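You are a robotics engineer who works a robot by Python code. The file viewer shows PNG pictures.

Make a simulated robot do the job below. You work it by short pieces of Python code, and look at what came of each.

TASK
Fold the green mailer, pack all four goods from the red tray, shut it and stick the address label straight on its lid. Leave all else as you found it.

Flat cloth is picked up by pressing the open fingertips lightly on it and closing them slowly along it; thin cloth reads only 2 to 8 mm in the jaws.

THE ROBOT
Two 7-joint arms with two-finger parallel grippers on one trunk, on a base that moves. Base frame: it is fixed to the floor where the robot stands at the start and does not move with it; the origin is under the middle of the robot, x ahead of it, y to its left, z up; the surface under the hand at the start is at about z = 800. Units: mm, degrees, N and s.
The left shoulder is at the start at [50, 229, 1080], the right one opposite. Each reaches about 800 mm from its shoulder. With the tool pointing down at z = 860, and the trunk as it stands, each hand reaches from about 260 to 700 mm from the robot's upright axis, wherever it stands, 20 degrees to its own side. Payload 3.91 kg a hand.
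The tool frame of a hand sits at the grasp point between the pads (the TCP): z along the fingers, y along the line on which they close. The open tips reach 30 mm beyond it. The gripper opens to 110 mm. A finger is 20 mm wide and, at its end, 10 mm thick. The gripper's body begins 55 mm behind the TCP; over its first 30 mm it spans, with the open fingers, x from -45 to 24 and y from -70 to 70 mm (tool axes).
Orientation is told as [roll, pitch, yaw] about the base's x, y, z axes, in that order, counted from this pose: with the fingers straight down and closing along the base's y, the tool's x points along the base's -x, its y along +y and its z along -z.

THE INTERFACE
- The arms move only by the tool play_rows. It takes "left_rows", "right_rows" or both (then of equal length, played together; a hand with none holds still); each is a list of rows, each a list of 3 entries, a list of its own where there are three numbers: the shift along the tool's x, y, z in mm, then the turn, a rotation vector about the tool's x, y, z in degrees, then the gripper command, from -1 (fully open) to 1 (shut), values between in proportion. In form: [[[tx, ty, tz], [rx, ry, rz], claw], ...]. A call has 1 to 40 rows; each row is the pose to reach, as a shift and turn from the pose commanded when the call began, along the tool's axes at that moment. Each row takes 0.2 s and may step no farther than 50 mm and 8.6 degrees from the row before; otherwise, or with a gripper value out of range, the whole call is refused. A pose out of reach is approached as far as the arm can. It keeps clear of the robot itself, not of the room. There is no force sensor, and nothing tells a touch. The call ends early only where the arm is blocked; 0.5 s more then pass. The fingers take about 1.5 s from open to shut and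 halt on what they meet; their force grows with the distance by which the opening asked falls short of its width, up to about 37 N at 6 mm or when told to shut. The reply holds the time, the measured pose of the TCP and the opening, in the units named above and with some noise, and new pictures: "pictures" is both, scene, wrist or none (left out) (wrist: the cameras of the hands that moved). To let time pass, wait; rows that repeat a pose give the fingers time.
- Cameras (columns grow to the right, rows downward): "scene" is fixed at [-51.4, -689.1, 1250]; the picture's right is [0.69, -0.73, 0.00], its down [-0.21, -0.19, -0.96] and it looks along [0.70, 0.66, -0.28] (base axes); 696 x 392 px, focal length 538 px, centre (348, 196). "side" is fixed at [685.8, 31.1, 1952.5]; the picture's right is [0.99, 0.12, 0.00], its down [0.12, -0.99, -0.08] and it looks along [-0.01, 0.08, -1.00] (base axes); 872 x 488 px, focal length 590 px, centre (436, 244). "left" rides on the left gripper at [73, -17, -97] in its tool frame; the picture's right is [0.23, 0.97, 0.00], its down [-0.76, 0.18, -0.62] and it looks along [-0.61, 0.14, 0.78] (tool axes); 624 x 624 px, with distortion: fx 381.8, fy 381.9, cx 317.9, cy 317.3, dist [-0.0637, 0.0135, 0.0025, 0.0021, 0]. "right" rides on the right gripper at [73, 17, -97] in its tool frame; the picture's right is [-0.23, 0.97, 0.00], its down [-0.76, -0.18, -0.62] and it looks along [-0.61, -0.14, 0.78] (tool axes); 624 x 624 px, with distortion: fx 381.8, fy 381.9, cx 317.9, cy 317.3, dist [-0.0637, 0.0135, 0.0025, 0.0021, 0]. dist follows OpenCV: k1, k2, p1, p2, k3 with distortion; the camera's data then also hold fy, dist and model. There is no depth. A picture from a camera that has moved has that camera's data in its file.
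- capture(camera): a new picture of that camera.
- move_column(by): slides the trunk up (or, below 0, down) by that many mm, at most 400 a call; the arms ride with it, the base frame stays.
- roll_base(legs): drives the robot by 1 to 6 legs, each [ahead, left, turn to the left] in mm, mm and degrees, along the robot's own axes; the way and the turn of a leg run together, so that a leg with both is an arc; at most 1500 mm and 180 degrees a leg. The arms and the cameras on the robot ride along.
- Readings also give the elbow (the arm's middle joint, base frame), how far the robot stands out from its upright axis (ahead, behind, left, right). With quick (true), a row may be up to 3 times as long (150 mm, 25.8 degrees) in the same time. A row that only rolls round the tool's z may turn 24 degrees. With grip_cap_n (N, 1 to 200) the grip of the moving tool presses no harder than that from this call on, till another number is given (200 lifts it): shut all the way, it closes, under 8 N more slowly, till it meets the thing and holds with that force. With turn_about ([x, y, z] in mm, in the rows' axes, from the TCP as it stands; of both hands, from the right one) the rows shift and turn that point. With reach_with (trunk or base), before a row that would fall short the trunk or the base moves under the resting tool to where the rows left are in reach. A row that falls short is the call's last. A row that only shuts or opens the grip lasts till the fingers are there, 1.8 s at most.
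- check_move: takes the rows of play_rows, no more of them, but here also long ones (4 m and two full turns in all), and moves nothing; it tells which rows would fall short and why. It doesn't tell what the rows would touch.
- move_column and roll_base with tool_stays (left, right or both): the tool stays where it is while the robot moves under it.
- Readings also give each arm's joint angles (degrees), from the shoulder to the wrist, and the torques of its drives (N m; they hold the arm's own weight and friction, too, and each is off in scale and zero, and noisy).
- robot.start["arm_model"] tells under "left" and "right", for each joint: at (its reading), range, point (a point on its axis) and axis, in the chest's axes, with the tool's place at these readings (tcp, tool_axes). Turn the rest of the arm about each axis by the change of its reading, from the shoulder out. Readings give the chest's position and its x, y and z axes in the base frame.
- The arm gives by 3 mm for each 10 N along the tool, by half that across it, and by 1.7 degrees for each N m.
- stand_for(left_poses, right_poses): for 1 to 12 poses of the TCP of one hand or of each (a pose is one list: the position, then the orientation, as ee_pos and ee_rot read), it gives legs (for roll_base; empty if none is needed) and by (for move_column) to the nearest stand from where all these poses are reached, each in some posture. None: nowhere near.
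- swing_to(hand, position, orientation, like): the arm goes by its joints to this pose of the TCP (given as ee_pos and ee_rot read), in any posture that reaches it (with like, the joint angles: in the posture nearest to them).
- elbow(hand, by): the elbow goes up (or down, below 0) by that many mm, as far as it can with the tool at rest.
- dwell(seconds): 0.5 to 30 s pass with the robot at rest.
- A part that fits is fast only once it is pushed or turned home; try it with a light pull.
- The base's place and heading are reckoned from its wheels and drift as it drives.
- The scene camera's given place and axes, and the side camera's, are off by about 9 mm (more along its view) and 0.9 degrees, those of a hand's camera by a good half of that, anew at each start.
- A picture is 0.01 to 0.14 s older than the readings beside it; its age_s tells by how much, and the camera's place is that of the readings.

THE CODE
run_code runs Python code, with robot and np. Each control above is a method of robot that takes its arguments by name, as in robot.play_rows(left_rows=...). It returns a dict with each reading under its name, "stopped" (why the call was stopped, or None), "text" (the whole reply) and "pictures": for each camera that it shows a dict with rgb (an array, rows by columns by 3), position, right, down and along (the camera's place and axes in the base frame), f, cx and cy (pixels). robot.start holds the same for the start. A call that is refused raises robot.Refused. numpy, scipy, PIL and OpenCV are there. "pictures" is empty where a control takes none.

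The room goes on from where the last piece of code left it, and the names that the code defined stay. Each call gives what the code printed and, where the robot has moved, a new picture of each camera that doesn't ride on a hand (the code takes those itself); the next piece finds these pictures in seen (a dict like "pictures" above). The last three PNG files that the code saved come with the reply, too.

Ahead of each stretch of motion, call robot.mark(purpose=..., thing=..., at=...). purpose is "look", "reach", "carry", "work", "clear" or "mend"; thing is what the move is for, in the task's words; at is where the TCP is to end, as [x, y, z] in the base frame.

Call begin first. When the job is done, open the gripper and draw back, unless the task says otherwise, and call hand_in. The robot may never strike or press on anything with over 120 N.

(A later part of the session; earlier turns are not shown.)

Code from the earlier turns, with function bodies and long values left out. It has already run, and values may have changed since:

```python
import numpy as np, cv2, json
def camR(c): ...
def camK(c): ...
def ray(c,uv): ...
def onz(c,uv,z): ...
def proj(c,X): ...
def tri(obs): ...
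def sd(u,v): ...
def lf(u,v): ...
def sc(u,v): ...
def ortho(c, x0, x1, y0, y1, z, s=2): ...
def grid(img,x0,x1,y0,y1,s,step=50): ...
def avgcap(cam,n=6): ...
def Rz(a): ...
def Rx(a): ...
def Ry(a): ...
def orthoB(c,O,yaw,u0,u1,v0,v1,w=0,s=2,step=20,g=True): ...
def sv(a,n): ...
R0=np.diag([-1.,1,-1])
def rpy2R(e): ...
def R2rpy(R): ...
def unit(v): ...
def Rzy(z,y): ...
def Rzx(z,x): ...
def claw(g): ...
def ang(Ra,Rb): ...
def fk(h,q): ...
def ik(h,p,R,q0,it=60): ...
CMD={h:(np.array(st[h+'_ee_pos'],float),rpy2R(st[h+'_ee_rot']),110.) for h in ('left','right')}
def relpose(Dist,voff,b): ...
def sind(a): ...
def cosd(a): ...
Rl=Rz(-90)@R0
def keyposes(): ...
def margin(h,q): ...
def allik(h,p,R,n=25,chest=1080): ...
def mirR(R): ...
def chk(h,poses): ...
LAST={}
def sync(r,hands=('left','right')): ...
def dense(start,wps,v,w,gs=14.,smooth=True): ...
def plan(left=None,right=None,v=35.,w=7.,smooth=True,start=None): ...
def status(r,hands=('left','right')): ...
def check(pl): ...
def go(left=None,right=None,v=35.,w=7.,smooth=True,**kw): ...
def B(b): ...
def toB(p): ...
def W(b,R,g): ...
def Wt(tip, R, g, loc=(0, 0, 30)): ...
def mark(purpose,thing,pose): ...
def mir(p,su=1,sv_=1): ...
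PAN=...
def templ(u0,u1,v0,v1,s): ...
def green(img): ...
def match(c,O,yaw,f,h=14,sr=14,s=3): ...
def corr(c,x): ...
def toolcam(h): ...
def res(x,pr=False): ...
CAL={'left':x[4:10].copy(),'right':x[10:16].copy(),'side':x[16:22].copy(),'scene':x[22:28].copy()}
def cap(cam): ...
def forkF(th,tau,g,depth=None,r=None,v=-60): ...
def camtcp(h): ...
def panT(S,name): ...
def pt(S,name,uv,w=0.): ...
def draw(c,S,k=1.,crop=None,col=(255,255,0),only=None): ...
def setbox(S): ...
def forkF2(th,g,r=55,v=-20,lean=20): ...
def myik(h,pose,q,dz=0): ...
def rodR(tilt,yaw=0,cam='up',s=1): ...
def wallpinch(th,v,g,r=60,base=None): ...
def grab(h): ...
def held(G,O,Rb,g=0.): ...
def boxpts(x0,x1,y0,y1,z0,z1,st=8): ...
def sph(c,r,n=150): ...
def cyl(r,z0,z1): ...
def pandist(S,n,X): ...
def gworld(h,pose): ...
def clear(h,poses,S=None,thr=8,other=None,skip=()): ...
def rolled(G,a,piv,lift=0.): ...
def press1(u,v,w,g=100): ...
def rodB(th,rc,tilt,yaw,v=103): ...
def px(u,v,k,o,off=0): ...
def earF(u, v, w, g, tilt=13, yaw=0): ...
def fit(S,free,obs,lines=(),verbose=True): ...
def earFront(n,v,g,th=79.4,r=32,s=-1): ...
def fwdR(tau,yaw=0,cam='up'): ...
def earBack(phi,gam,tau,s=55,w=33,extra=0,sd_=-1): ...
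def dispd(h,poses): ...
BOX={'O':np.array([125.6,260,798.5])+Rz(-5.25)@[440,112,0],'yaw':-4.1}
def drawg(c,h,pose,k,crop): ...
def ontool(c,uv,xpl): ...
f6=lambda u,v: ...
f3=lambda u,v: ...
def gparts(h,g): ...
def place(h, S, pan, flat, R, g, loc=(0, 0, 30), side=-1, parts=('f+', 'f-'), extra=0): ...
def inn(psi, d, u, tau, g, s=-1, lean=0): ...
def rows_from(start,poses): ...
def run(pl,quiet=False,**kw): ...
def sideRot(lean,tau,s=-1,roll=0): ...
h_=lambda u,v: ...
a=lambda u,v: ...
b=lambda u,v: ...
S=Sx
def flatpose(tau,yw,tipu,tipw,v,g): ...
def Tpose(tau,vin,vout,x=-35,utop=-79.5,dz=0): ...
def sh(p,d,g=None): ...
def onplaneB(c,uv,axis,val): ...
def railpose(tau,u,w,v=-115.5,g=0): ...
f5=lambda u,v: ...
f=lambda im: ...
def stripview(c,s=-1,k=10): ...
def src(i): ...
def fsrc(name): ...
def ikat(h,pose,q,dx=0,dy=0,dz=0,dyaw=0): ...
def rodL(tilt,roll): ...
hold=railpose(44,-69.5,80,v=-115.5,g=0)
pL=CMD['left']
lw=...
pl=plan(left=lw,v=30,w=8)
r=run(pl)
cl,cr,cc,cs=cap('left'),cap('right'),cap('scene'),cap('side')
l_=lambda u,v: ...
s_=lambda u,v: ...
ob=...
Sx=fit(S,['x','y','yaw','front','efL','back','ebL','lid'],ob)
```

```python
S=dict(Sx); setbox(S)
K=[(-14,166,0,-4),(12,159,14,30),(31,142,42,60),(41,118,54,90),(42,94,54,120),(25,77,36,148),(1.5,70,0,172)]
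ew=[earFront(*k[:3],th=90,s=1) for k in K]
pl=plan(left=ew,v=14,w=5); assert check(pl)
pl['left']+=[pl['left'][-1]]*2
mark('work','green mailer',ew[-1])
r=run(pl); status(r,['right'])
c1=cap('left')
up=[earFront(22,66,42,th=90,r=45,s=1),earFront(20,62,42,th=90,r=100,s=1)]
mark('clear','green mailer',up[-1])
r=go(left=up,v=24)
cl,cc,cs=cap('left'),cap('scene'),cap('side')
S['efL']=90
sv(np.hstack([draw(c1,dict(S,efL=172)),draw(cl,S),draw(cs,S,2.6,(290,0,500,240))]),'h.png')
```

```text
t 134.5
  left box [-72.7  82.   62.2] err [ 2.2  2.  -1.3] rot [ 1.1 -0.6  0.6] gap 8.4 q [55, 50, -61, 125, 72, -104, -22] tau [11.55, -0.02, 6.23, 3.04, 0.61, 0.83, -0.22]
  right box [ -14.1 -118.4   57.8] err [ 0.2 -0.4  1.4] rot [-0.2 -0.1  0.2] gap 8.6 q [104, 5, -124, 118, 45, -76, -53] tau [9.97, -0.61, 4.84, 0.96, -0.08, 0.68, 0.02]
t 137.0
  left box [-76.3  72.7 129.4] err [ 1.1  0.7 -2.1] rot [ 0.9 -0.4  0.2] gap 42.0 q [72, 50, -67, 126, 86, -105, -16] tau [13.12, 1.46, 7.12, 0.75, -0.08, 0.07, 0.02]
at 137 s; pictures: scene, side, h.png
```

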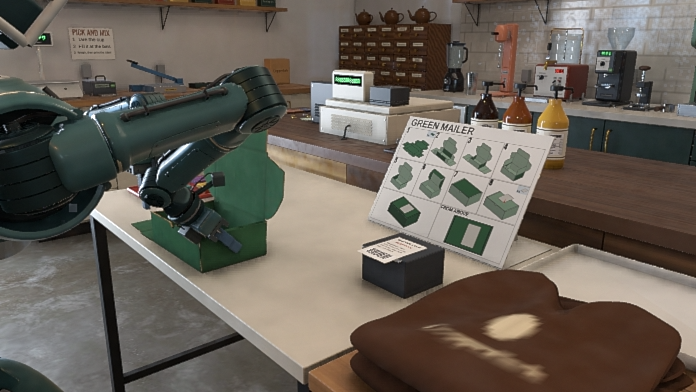

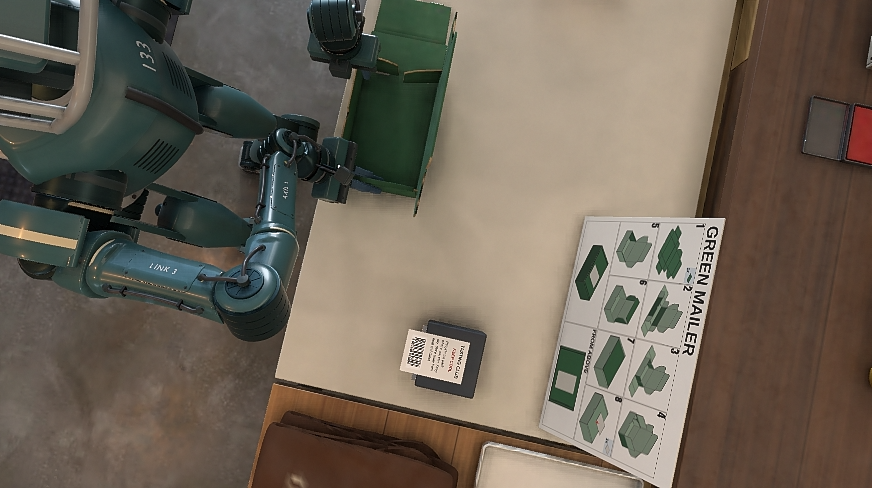

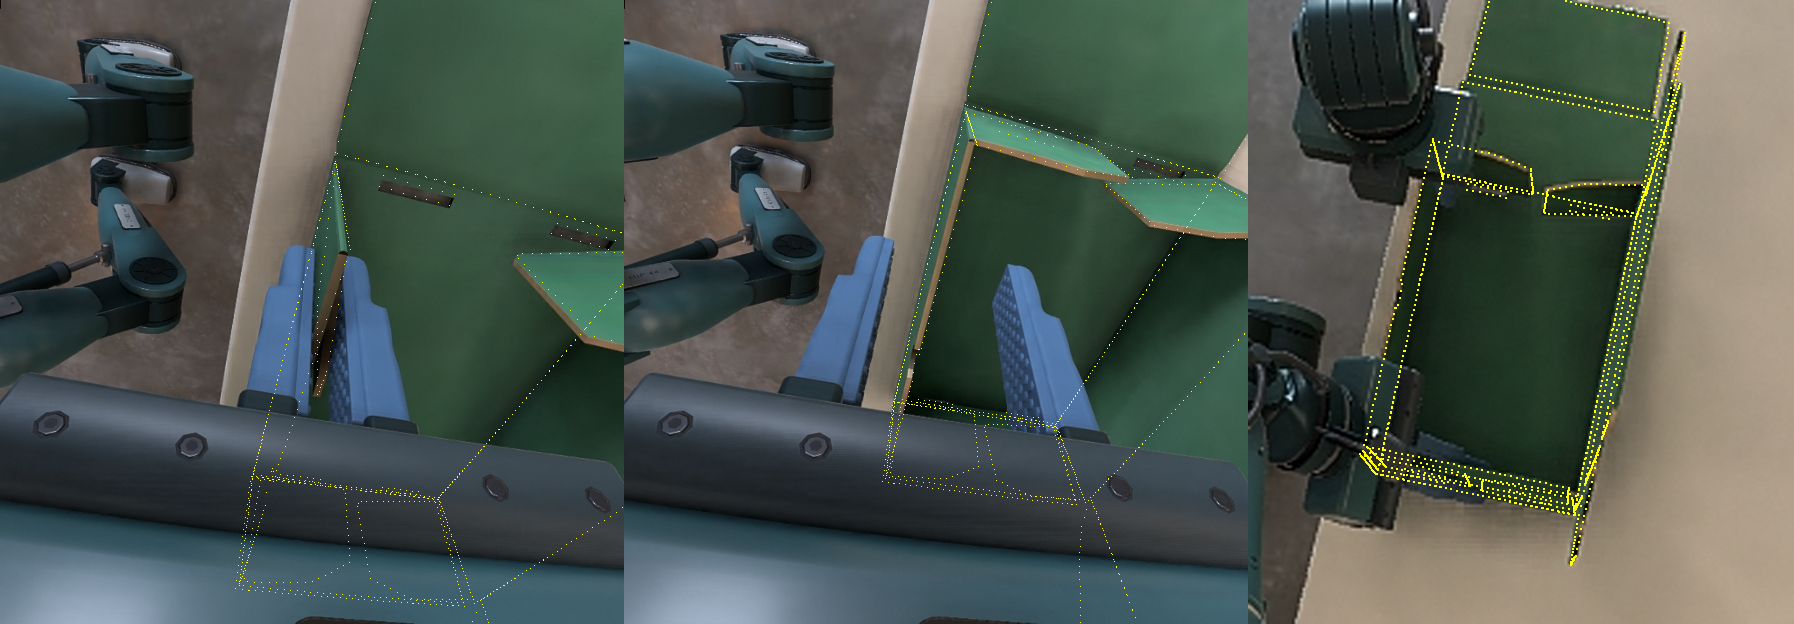

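```python
R45=fwdR(45)
print(np.round(R45,2), np.round(sideRot(0,45,1),2))
Rm=Ry(-22)@Rz(-45)@Rl
print(np.round(Rm[:,0],2))
lw=[Wt((-30,70,104),Rm,16),Wt((16,78,82),R45,0),Wt((27,82,52),R45,0)]
push=[Wt((29,108,51),R45,0),Wt((32,130,51),R45,0)]
out=[Wt((26,112,62),R45,0),Wt((8,108,94),R45,0)]
pa=plan(left=lw,v=28,w=8); pb=plan(left=push,v=14,start=dict(CMD,left=lw[-1])); pc=plan(left=out,v=20,start=dict(CMD,left=push[-1]))
pl={'left':pa['left']+pb['left']+pc['left']}
print(len(pl['left']),check(pl),clear('left',pa['left'],S,10,other=CMD['right']))
print(clear('left',push,[dict(S,ebL=89),dict(S,ebL=66)],10,other=CMD['right']))
q=np.array(LAST['r']['left_joint angles'])
for i,p in enumerate(pl['left']):
    q,e,a_,pts=myik('left',p,q)
    if i%3==0: print(i,np.round(toB(p[0]+p[1]@[0,0,30])),np.round(q),round(e))
```

```text
[[ 0.7  0.   0.7]
 [ 0.  -1.   0. ]
 [ 0.7  0.  -0.7]] [[ 0.7 -0.   0.7]
 [-0.  -1.   0. ]
 [ 0.7 -0.  -0.7]]
[0.7 0.7 0.3]
23 True f-/ebL 4@14[14-14]; body/front 9@14[14-14]
f+/ebL 4@1[0-1]; f-/efL 7@0[0-0]; f-/ebL -1@0[0-1]; body/front 10@0[0-0]; body/efL 7@0[0-1]
0 [-74.  72. 102.] [ 96.  53. -93. 127.  92. -89. -20.] 0
3 [-51.  71. 102.] [ 98.  53. -96. 130.  82. -87. -37.] 0
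6 [-29.  70. 104.] [ 94.  56. -93. 134.  70. -84. -56.] 0
9 [ -9.  73. 100.] [ 89.  55. -94. 137.  53. -86. -72.] 0
12 [13. 78. 84.] [ 75.  58. -89. 138.  33. -82. -94.] 0
15 [27. 88. 52.] [ 64.  59. -84. 134.  25. -77. -99.] 0
18 [ 31. 124.  51.] [  60.   67.  -80.  133.   26.  -71. -104.] 0
21 [ 19. 109.  75.] [  65.   65.  -80.  137.   30.  -76. -102.] 0
at 137 s; pictures: scene, side
```

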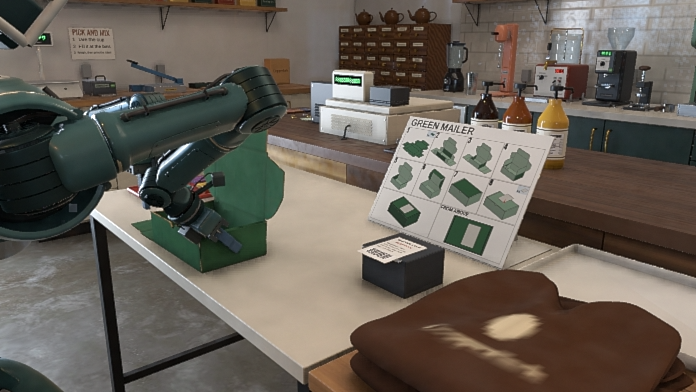

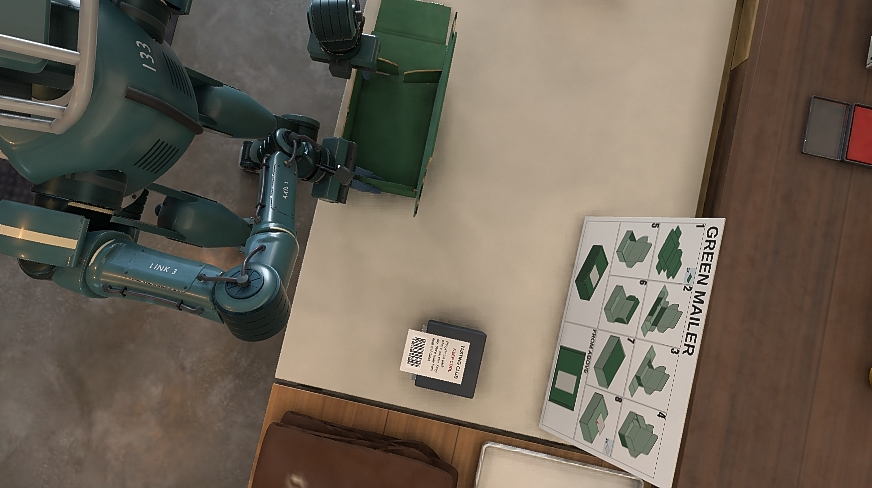

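```python
mark('reach','green mailer',lw[-1])
r=run(pa,quiet=True)
mark('work','green mailer',push[-1])
r=run(pb); c1=cap('left')
mark('clear','green mailer',out[-1])
r=run(pc); status(r,['right'])
cl,cs=cap('left'),cap('side')
sv(np.hstack([draw(c1,dict(S,ebL=66)),draw(cl,S),draw(cs,S,2.6,(290,0,500,240))]),'h.png')
```

```text
t 141.9
  left box [ 11.2 130.7  69.8] err [ 0.4  0.7 -2.4] rot [ 0.6 -0.2  0.2] gap 0.0 q [70, 68, -90, 133, 26, -68, -101] tau [11.78, 2.41, 7.52, 1.64, -0.74, 0.06, -0.01]
t 143.1
  left box [-12.4 108.7 112.2] err [ 0.9  0.7 -3. ] rot [ 0.6 -0.4  0.2] gap 0.0 q [75, 66, -88, 140, 32, -78, -99] tau [10.98, 0.82, 7.14, 1.5, -0.69, 0.02, 0.05]
  right box [ -13.8 -118.2   59.1] err [ 0.5 -0.3  2.7] rot [ 0.  -0.1 -0. ] gap 8.6 q [104, 5, -124, 118, 45, -77, -52] tau [10.07, 0.41, 3.64, 1.16, 0.19, 0.14, -0.08]
at 143 s; pictures: scene, side, h.png
```

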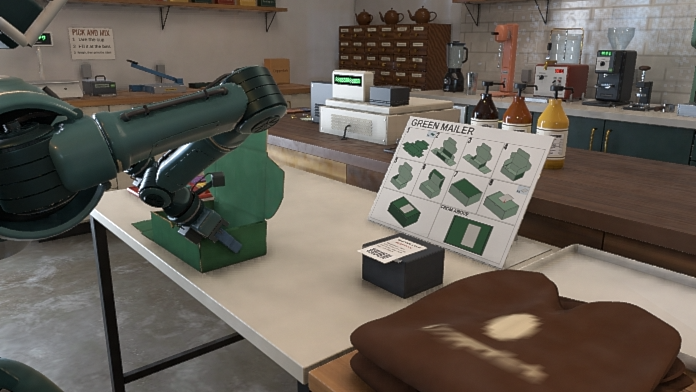

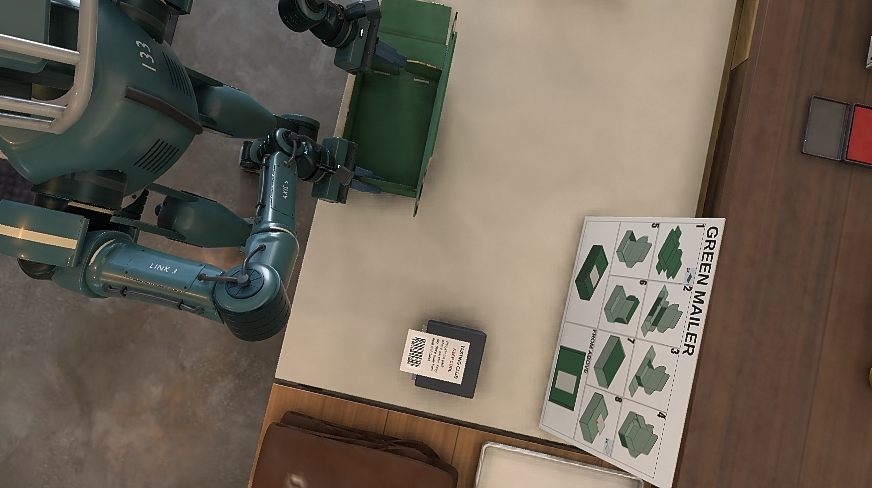

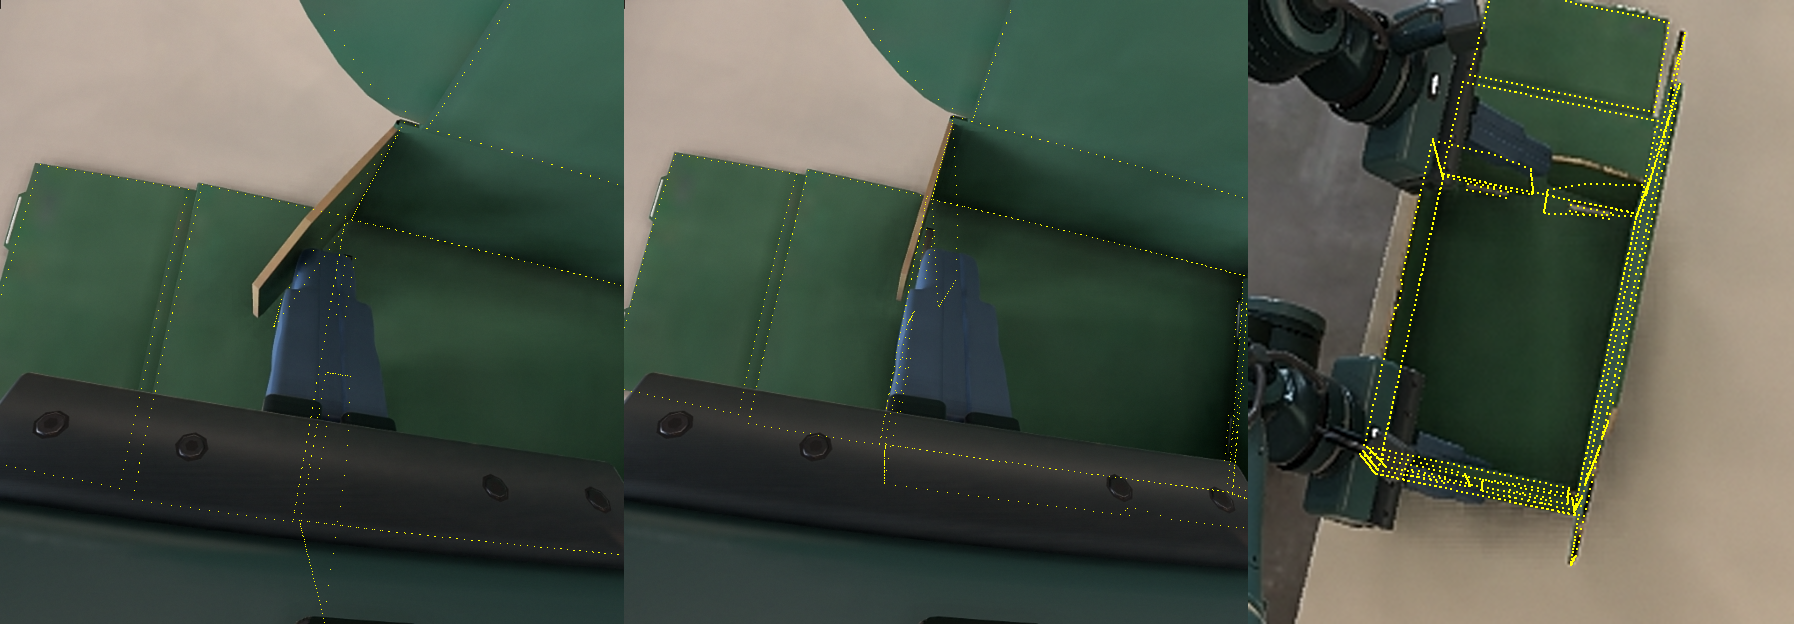

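```python
h_=lambda u,v:(u-624,v)
ob=[(cl,'ebL',(132,188),h_(900,297)),(cl,'ebL',(145,162),h_(903,265)),(cl,'ebL',(148,118),h_(953,122)),(cl,'inL',(70,274),h_(674,153),1),(cl,'sideL',(77,194.5),h_(807,170),1),(cl,'base',(75,-111),h_(1240,274),1)]
Sx=fit(S,['ebL','back','x','y'],ob)
S['ebL']=Sx['ebL']
GR=grab('right'); O0=BOX['O'].copy()
FW=160
BOX['O']=B((FW,0,0)); S.update(x=BOX['O'][0],y=BOX['O'][1])
rr,O=rolled(GR,8,-121,1.5)
Sr=dict(S,x=O[0],y=O[1],z=O[2]+2,roll=8)
print(toB(pt(Sr,'inL',(-72,250))),toB(pt(S,'inL',(-72,250))))
R55=fwdR(55)
lw=[Wt((-135,190,100),fwdR(50),0),Wt((-125,238,50),R55,0),Wt((-100,244,19),R55,0)]
ins=Wt((-42,244,19),R55,0)
pr=plan(right=[rr],v=16,w=2)['right']; pa=plan(left=lw,v=20,w=5)['left']; print(len(pr),len(pa))
n=max(len(pr),len(pa))
pl={'left':pa+[pa[-1]]*(n-len(pa)),'right':pr+[pr[-1]]*(n-len(pr))}
def Sof(p,G=GR,S_=None):
    S_=S if S_ is None else S_
    Rb=p[1]@G[1]; O=p[0]+p[1]@G[0]; e=R2rpy(Rb@R0)
    return dict(S_,x=O[0],y=O[1],z=O[2]+2,roll=np.degrees(np.arctan2(Rb[2,1],Rb[2,2])),yaw=np.degrees(np.arctan2(Rb[1,0],Rb[0,0])))
print(check(pl),clear('left',pl['left'],[Sof(p) for p in pl['right']],14))
print(clear('left',[ins],Sr,20))
KS=[15,30,45,60,75,89]
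up=[place('left',dict(S,sideL=k,stripL=k/20,inL=k/12),'inL',(-38+k*0.12,248+k*0.1),fwdR(55-k*0.18,-k*0.08),0) for k in KS]
for p in up: print(np.round(toB(p[0]+p[1]@[0,0,30])))
print(clear('left',up,[dict(S,sideL=k,stripL=k/20,inL=k/12) for k in KS],14))
```

```text
{'ebL': 83.6, 'back': 93.7, 'x': 571.5, 'y': 336.4} res [-1, 0, 14, -26, -6, 24, 0, 0, 1, -1, 0, 1]
[-72.4 247.6  55.3] [-72.4 251.2   2. ]
12 11
True f+/inL 9@8[7-9]; f-/inL 9@8[7-9]; f+/table 11@10[10-11]; f-/table 11@10[10-11]
f+/table 11@0[0-0]; f+/inL 1@0[0-0]; f-/table 11@0[0-0]; f-/inL 2@0[0-0]
[-36. 258.  -2.]
[-35. 258.  34.]
[-33. 237.  78.]
[-31. 204. 113.]
[-29. 163. 134.]
[-27. 122. 141.]
f+/table -10@0[0-0]; f+/inL -1@2[0-5]; f-/table -10@0[0-0]; f-/inL 2@0[0-5]
at 143 s; pictures: scene, side
```

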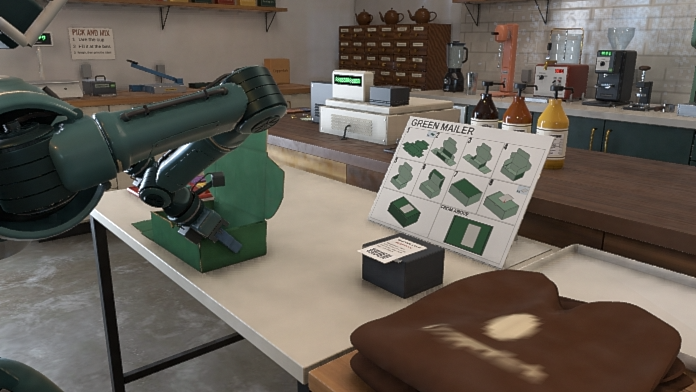

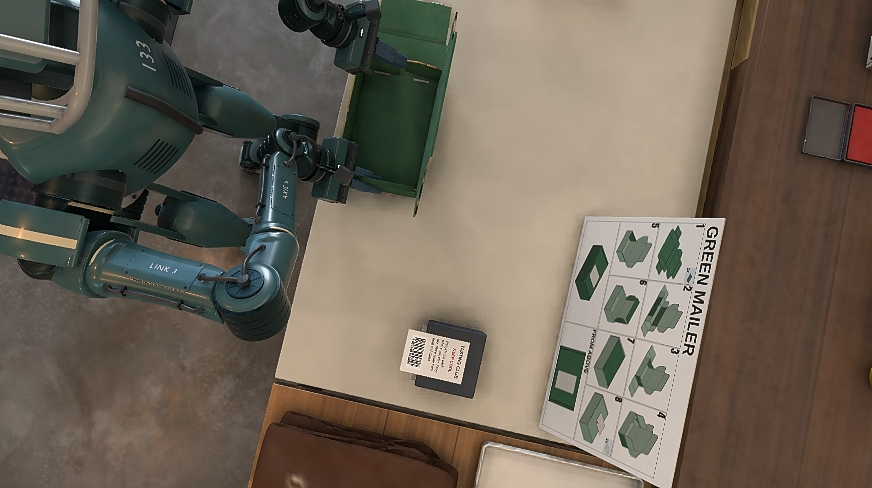

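```python
S['ebL']=86
lw=[Wt((-140,185,102),fwdR(50),0),Wt((-135,232,52),R55,0),Wt((-104,238,19),R55,0)]
pa=plan(left=lw,v=20,w=5)['left']; n=max(len(pr),len(pa))
pl={'left':pa+[pa[-1]]*(n-len(pa)),'right':pr+[pr[-1]]*(n-len(pr))}
print(clear('left',pl['left'],[Sof(p) for p in pl['right']],14))
mark('reach','green mailer',lw[-1])
r=run(pl)
cl,cr,cs,cc=cap('left'),cap('right'),cap('side'),cap('scene')
sv(np.hstack([draw(cl,Sr),draw(cs,Sr,2.6,(370,0,580,240)),draw(cc,Sr,2.4375,(150,100,400,356))]),'h.png')
```

```text
f+/table 11@10[10-11]; f-/table 11@10[10-11]
t 145.8
  left box [-128.3  238.9   34.5] err [ 0.3  0.9 -1.7] rot [ 0.8 -0.6  0.2] gap 0.0 q [61, 81, -94, 122, 3, -42, -92] tau [8.98, 4.59, 7.77, 2.15, -0.55, -0.01, -0.02]
  right box [ -16.  -126.4   57.8] err [-1.6 -0.6  0. ] rot [-0.6 -0.2  0.1] gap 8.6 q [100, 10, -125, 90, 47, -50, -71] tau [14.56, 0.57, 5.38, -0.69, -0.7, -0.03, 0.23]
at 146 s; pictures: scene, side, h.png
```

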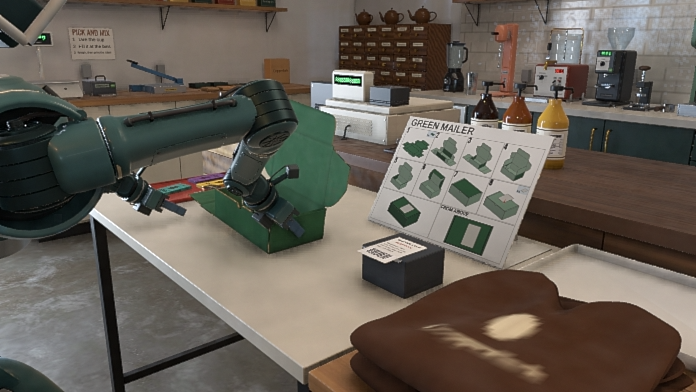

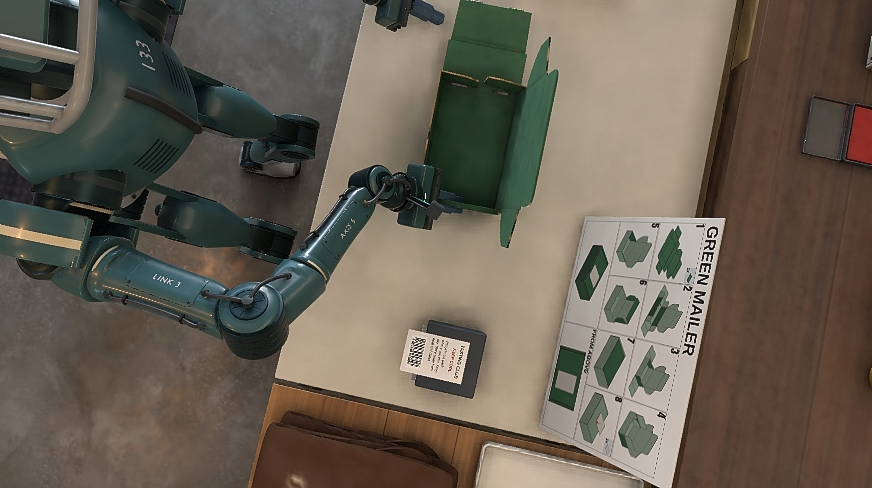

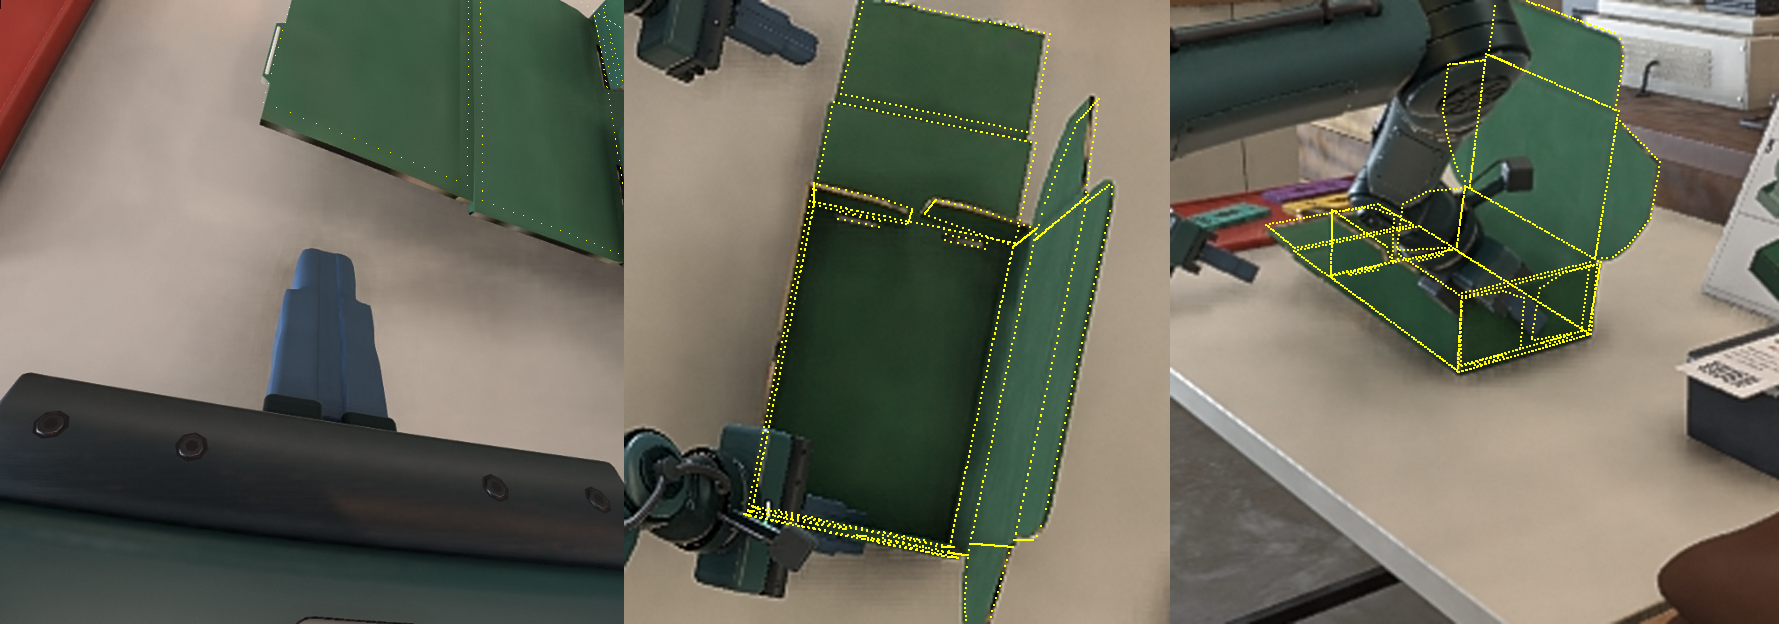

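```python
flatR=held(GR,BOX['O'],Rz(BOX['yaw']))
ins=Wt((-46,238,19),R55,0)
KS=[(30,238,-42,52),(45,243,-38,49),(60,249,-33,46),(75,254,-27,43),(89,258,-20,40)]
Su=[dict(S,sideL=k[0],stripL=k[0]/20,inL=k[0]/12) for k in KS]
up=[place('left',s_,'inL',(k[2],k[1]),sideRot(k[0]/15,k[3],1),0) for k,s_ in zip(KS,Su)]
for p in up: print(np.round(toB(p[0]+p[1]@[0,0,30])))
print(clear('left',up,Su,14))
def inn2(psi,d,u,tau,lean,vout):
    g=brentq(lambda g:toB((lambda p:p[0]+p[1]@[0,-g/2,30])(inn(psi,d,u,tau,g,1,lean)))[1]-vout,-60,150)
    return inn(psi,d,u,tau,max(g,0),1,lean)
from scipy.optimize import brentq
KI=[(32,60,-8,38,8,115),(55,59,4,36,13,124),(75,58,14,34,17,133),(92,57,17,33,17,129),(108,56,17,32,14,125)]
fold=[inn2(*k) for k in KI]
K2=[(125,56,17,31,10,123.5),(143,55,17,30,5,123),(160,54,17,30,1,122.5)]
f2=[inn2(*k) for k in K2]
for k,p in zip(KI+K2,fold+f2):
    print(k[0],round(p[2]),'in',np.round(toB(p[0]+p[1]@[0,p[2]/2,30])),'out',np.round(toB(p[0]+p[1]@[0,-p[2]/2,30])),'block',np.round(toB(p[0]+p[1]@[-45,0,-60])),clear('left',[p],dict(S,sideL=90,stripL=k[0]*.4,inL=k[0]*.6),7,other=flatR))
q=np.array(LAST['r']['left_joint angles'])
for p in [ins]+up+fold+f2:
    q,e,a_,pts=myik('left',p,q); print(np.round(q),round(e),end=';')
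print(check(plan(left=[ins]+up+fold+f2,v=20,w=5)))
```

```text
[-42. 243.  33.]
[-38. 233.  70.]
[-33. 203. 108.]
[-27. 163. 133.]
[-20. 124. 143.]
f+/inL 0@3[0-4]; f-/inL 7@0[0-4]
32 18 in [ -8.  97. 132.] out [ -8. 115. 130.] block [-99. 112. 174.] f+/inL -1@0[0-0]
55 47 in [  4.  78. 117.] out [  4. 124. 106.] block [-85. 111. 157.] f+/inL -1@0[0-0]
75 69 in [14. 67. 97.] out [ 14. 133.  77.] block [-74. 115. 135.] f+/inL -1@0[0-0]
92 68 in [17. 64. 82.] out [ 17. 129.  62.] block [-70. 111. 120.] f+/inL -1@0[0-0]; f-/ebL 4@0[0-0]; f-/sideL 6@0[0-0]
108 61 in [17. 65. 67.] out [ 17. 125.  52.] block [-69. 108. 110.] f+/inL -1@0[0-0]; f-/ebL 0@0[0-0]; f-/sideL 2@0[0-0]
125 54 in [17. 71. 51.] out [ 17. 124.  42.] block [-68. 106.  99.] f+/inL -1@0[0-0]; f-/ebL -1@0[0-0]; f-/sideL 1@0[0-0]
143 41 in [17. 82. 38.] out [ 17. 123.  34.] block [-67. 107.  91.] f+/inL -1@0[0-0]; f-/efL 6@0[0-0]; f-/ebL -1@0[0-0]; f-/sideL 1@0[0-0]; f-/stripL 5@0[0-0]; body/stripL 7@0[0-0]; body/inL 7@0[0-0]
160 27 in [17. 96. 29.] out [ 17. 123.  28.] block [-67. 110.  84.] f+/inL -1@0[0-0]; f-/efL 4@0[0-0]; f-/ebL -1@0[0-0]; f-/sideL 1@0[0-0]; f-/stripL 2@0[0-0]; body/sideL 3@0[0-0]; body/stripL 1@0[0-0]; body/inL 1@0[0-0]
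[  57.   74.  -82.  111.   15.  -39. -104.] 0;[  59.   74.  -80.  110.   27.  -39. -113.] 0;[  66.   74.  -80.  112.   41.  -45. -121.] 0;[  74.   71.  -79.  113.   50.  -54. -124.] 0;[  81.   64.  -81.  112.   55.  -62. -123.] 0;[  85.   57.  -83.  109.   59.  -66. -120.] 0;[  85.   54.  -84.  105.   61.  -64. -120.] 0;[  82.   53.  -83.  100.   64.  -59. -123.] 0;[  79.   52.  -82.   95.   68.  -55. -127.] 0;[  77.   50.  -82.   93.   68.  -54. -127.] 0;[  78.   49.  -84.   92.   66.  -56. -127.] 0;[  78.   47.  -86.   91.   64.  -58. -127.] 0;[  79.   45.  -88.   90.   62.  -61. -127.] 0;[  79.   44.  -89.   90.   59.  -63. -126.] 0;True
at 146 s; pictures: scene, side
```

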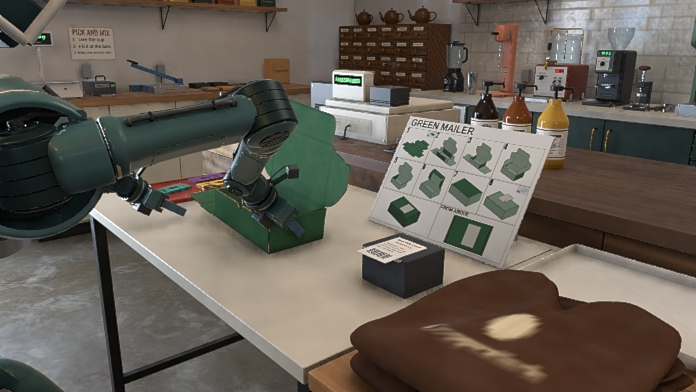

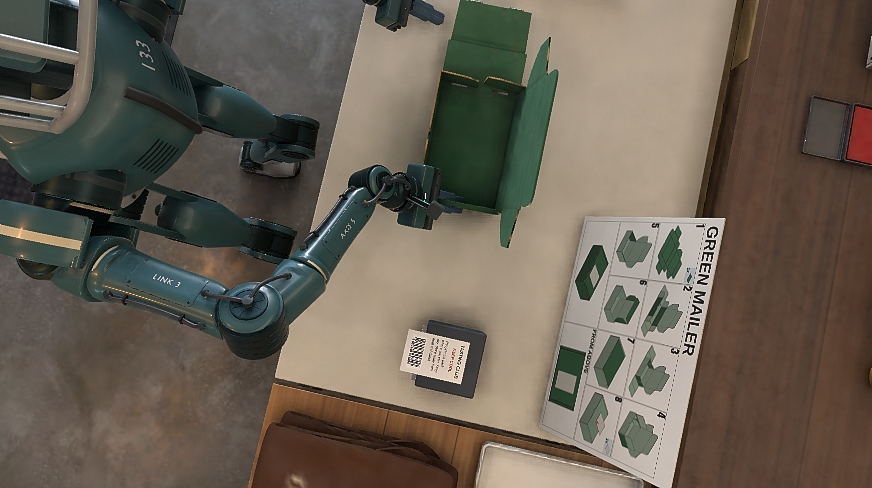

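```python
p0=plan(left=[ins],v=18)['left']
st=dict(CMD,left=ins)
pa=plan(left=up[:3],v=13,w=3,start=st)['left']; pr=plan(right=[flatR],v=5,w=1.7)['right']
print(len(p0),len(pa),len(pr))
mark('work','green mailer',up[2])
pl={'left':p0+pa,'right':[CMD['right']]*len(p0)+pr+[pr[-1]]*(len(pa)-len(pr))}
r=run(pl)
S.update(sideL=60,stripL=3,inL=5)
cl,cr,cs,cc=cap('left'),cap('right'),cap('side'),cap('scene')
sv(np.hstack([draw(cl,S),draw(cs,S,2.6,(370,0,580,240)),draw(cc,S,2.4375,(150,100,400,356))]),'h.png')
```

```text
5 10 6
t 149.3
  left box [-55.1 206.5 128.8] err [-0.3  2.   0. ] rot [ 0.9 -0.5  0.5] gap 0.0 q [84, 71, -92, 113, 48, -52, -120] tau [13.7, 0.58, 9.38, 1.08, -0.49, 0.46, -0.01]
  right box [ -13.6 -117.9   58.1] err [0.8 0.1 1.7] rot [ 0.1 -0.1 -0.1] gap 8.7 q [101, 5, -126, 86, 52, -55, -76] tau [12.86, -0.45, 4.06, 0.16, -0.15, 0.0, -0.16]
at 149 s; pictures: scene, side, h.png
```

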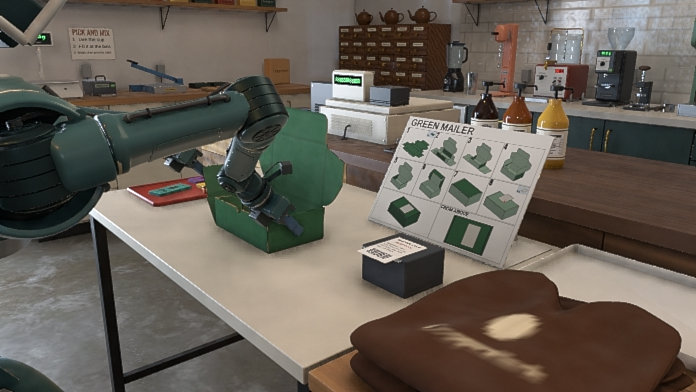

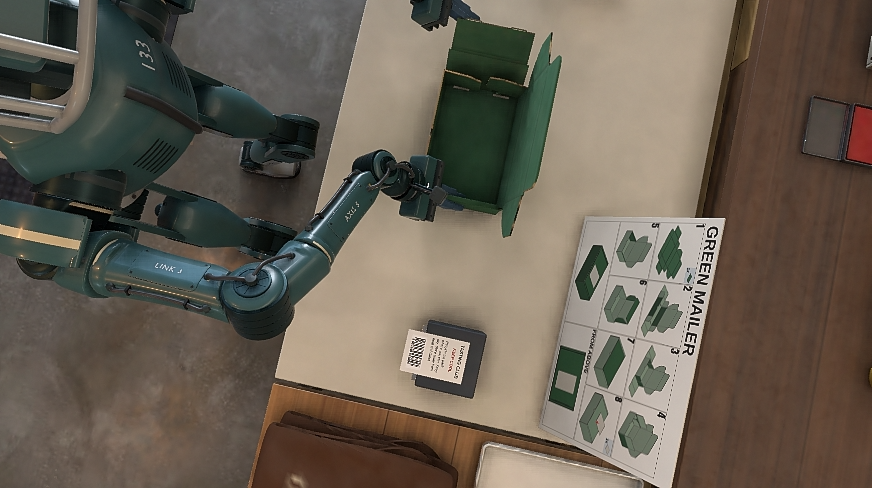

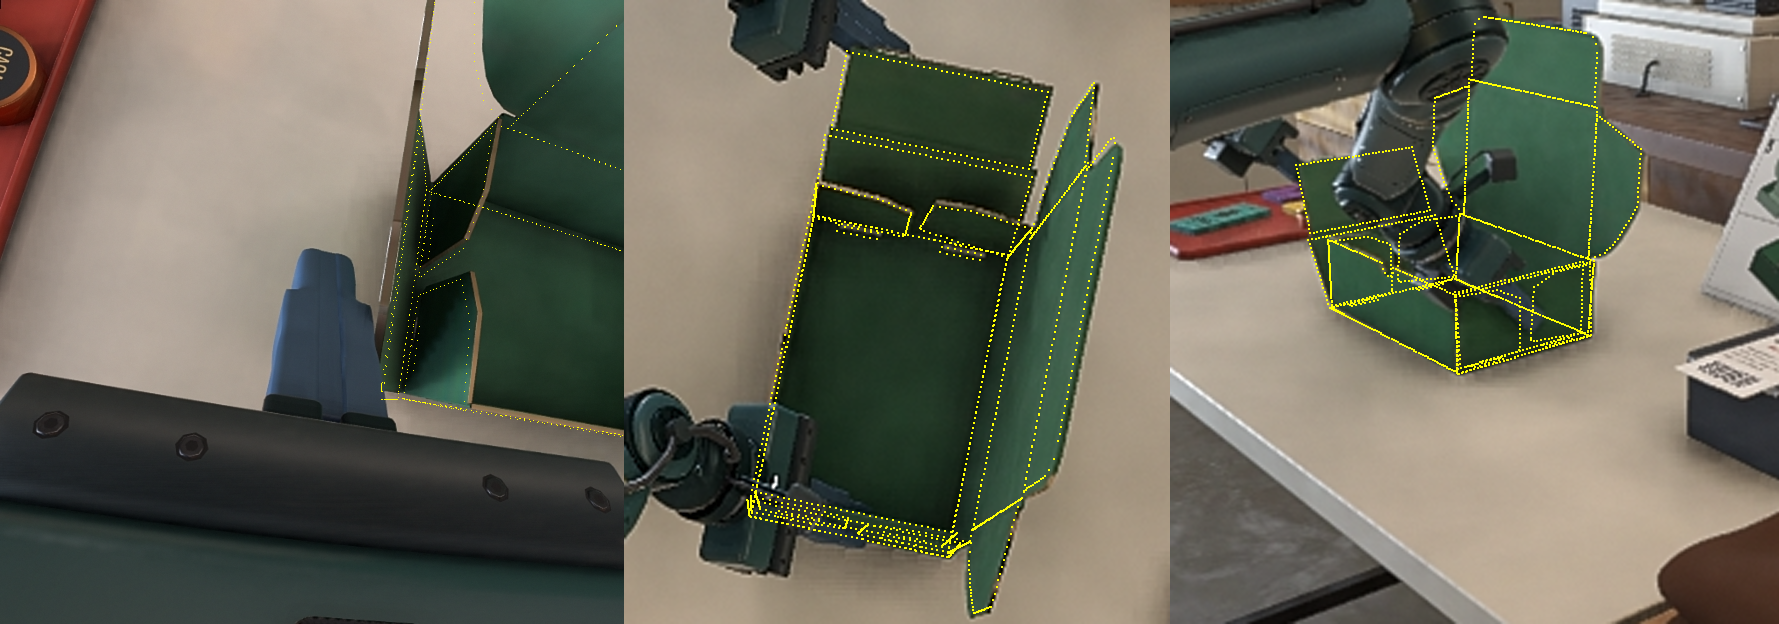

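```python
cl_tin=cl
pl=plan(left=up[3:]+fold[:4],v=11,w=4); assert check(pl)
mark('work','green mailer',fold[3])
r=run(pl); status(r,['right'])
S.update(sideL=89,stripL=35,inL=58)
cl,cr,cs,cc=cap('left'),cap('right'),cap('side'),cap('scene')
sv(np.hstack([f(draw(cl,S)),f(draw(cs,S,3.9,(400,0,580,160))),f(draw(cr,S))]),'h.png')
```

```text
t 153.4
  left box [  0.9 104.9  95. ] err [ 0.2  1.1 -0.8] rot [ 0.4 -0.6  0.4] gap 69.2 q [81, 51, -89, 94, 68, -51, -125] tau [16.0, -0.03, 7.94, 0.44, -0.27, 0.4, 0.02]
  right box [ -14.1 -118.2   58.1] err [ 0.3 -0.3  1.7] rot [-0.1 -0.1 -0.3] gap 8.6 q [101, 5, -126, 86, 52, -55, -76] tau [12.16, -1.06, 4.5, 0.25, -0.26, 0.32, 0.03]
at 153 s; pictures: scene, side, h.png
```

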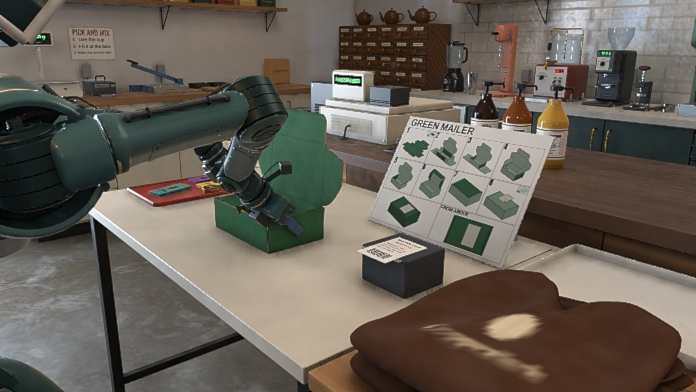

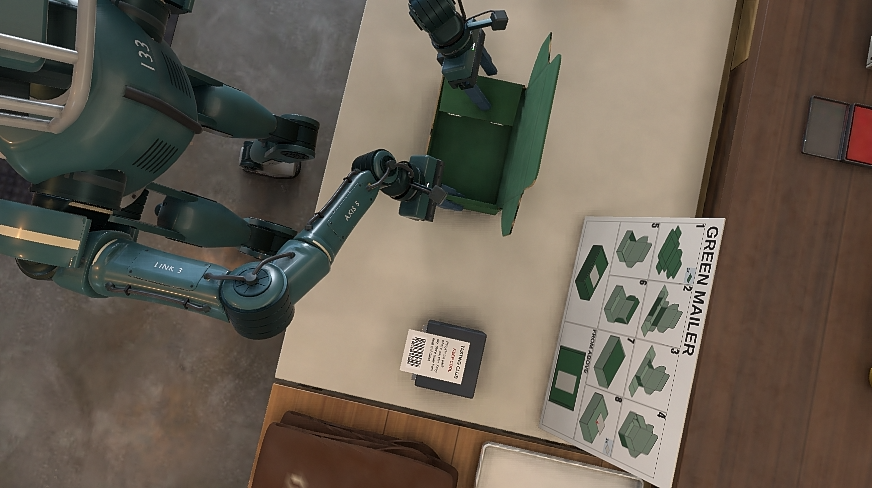

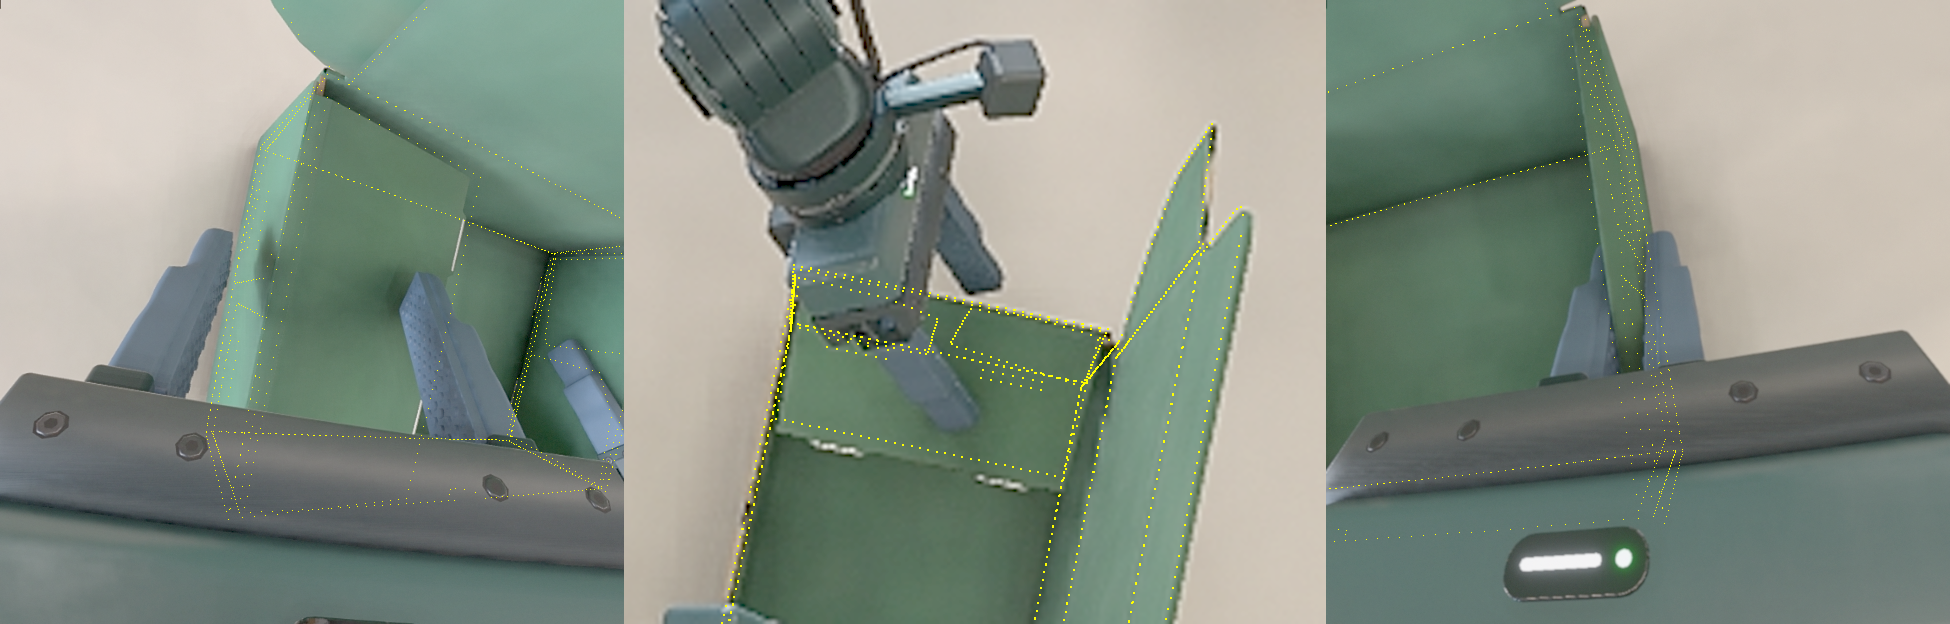

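```python
pl=plan(left=[fold[4],f2[0]],v=7,w=3)
mark('work','green mailer',f2[-1])
r=run(pl); status(r,['right'])
S.update(sideL=89,stripL=50,inL=78)
cl,cs=cap('left'),cap('side')
sv(np.hstack([f(draw(cl,None)),f(draw(cl,S)),f(draw(cs,None,3.9,(400,0,580,160)))]),'h.png')
```

```text
t 155.4
  left box [  2.2 102.4  72.5] err [0.7 0.9 0.8] rot [ 0.5 -0.4  0.2] gap 53.6 q [84, 47, -95, 92, 66, -54, -124] tau [16.83, 1.46, 8.32, -0.4, -0.46, 0.09, -0.1]
  right box [ -14.6 -117.6   57. ] err [-0.3  0.4  0.6] rot [ 0.  -0.2  0.1] gap 8.6 q [102, 5, -126, 86, 53, -55, -76] tau [12.37, 0.26, 3.59, -0.64, -0.56, -0.33, 0.29]
at 155 s; pictures: scene, side, h.png
```

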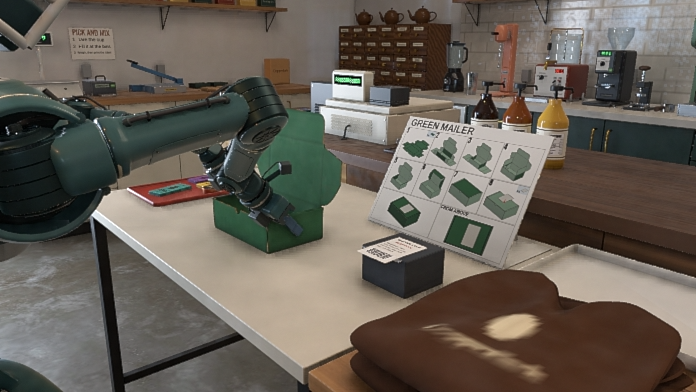

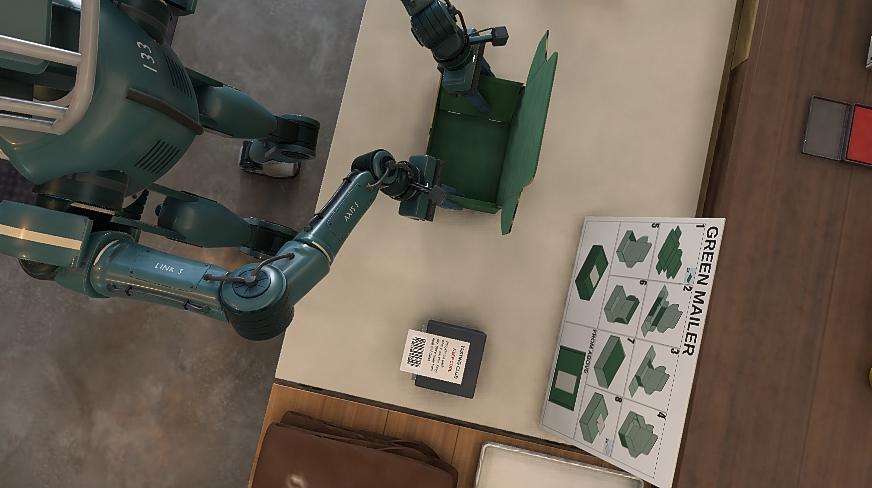

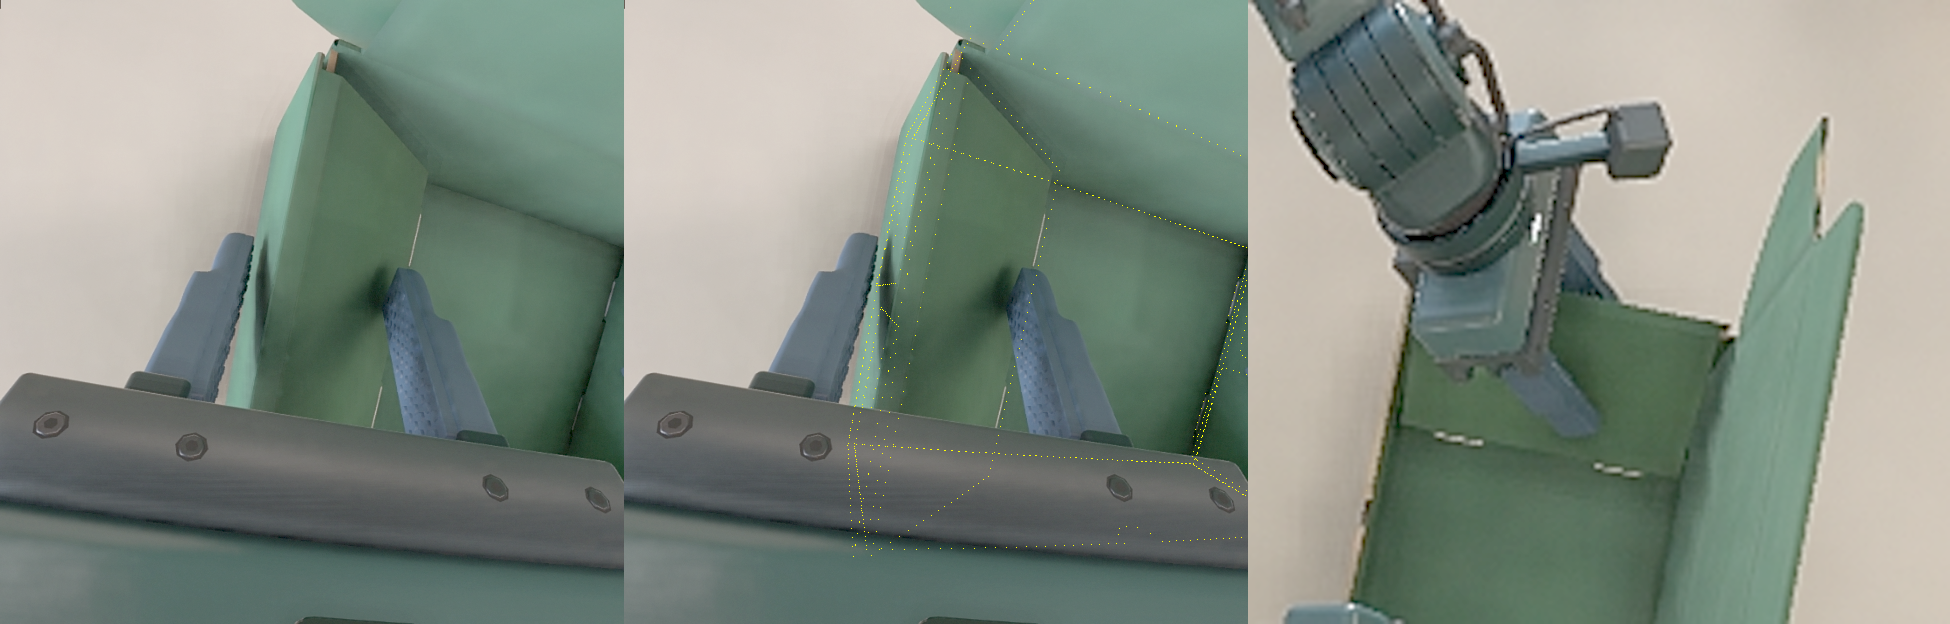

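```python
def blockpose(tau,u,w,v=116.3,g=0): return Wt((u,v,w),sideRot(0,tau,1),g,(-45,0,-60))
b0=blockpose(30,-66,84.5,114,16); b1=blockpose(30,-66,83.5,116.5,0)
pl=plan(left=[f2[1],sh(f2[2],(0,0,1.5)),b0,b1],v=7,w=3); pl['left']+=[b1]*2
mark('work','green mailer',b1)
r=run(pl); status(r,['right'])
S.update(sideL=90,stripL=75,inL=105)
cl=corr(avgcap('left',3),CAL['left']); cs=cap('side')
p_,R_=camtcp('left'); print(toB(p_+R_@[-45,0,-60]))
sv(np.hstack([f(draw(cl,None)),cv2.resize(stripview(cl,1)[0],(780,624)),f(draw(cs,None,3.9,(400,0,580,160)))]),'h.png')
```

```text
t 157.2
  left box [  3.5 115.8  60.1] err [ 0.5 -0.7  6.1] rot [ 0.2 -0.9 -0. ] gap 8.3 q [85, 44, -97, 90, 61, -60, -124] tau [11.66, 1.08, 4.05, -1.53, -0.37, -0.39, -0.18]
  right box [ -14.  -119.1   58.3] err [ 0.4 -1.2  1.9] rot [ 0.1 -0.2  0.1] gap 8.6 q [102, 5, -126, 86, 53, -55, -76] tau [12.36, -0.35, 3.89, -0.43, -0.08, -0.11, 0.0]
[-65.4 117.   84.8]
at 157 s; pictures: scene, side
```

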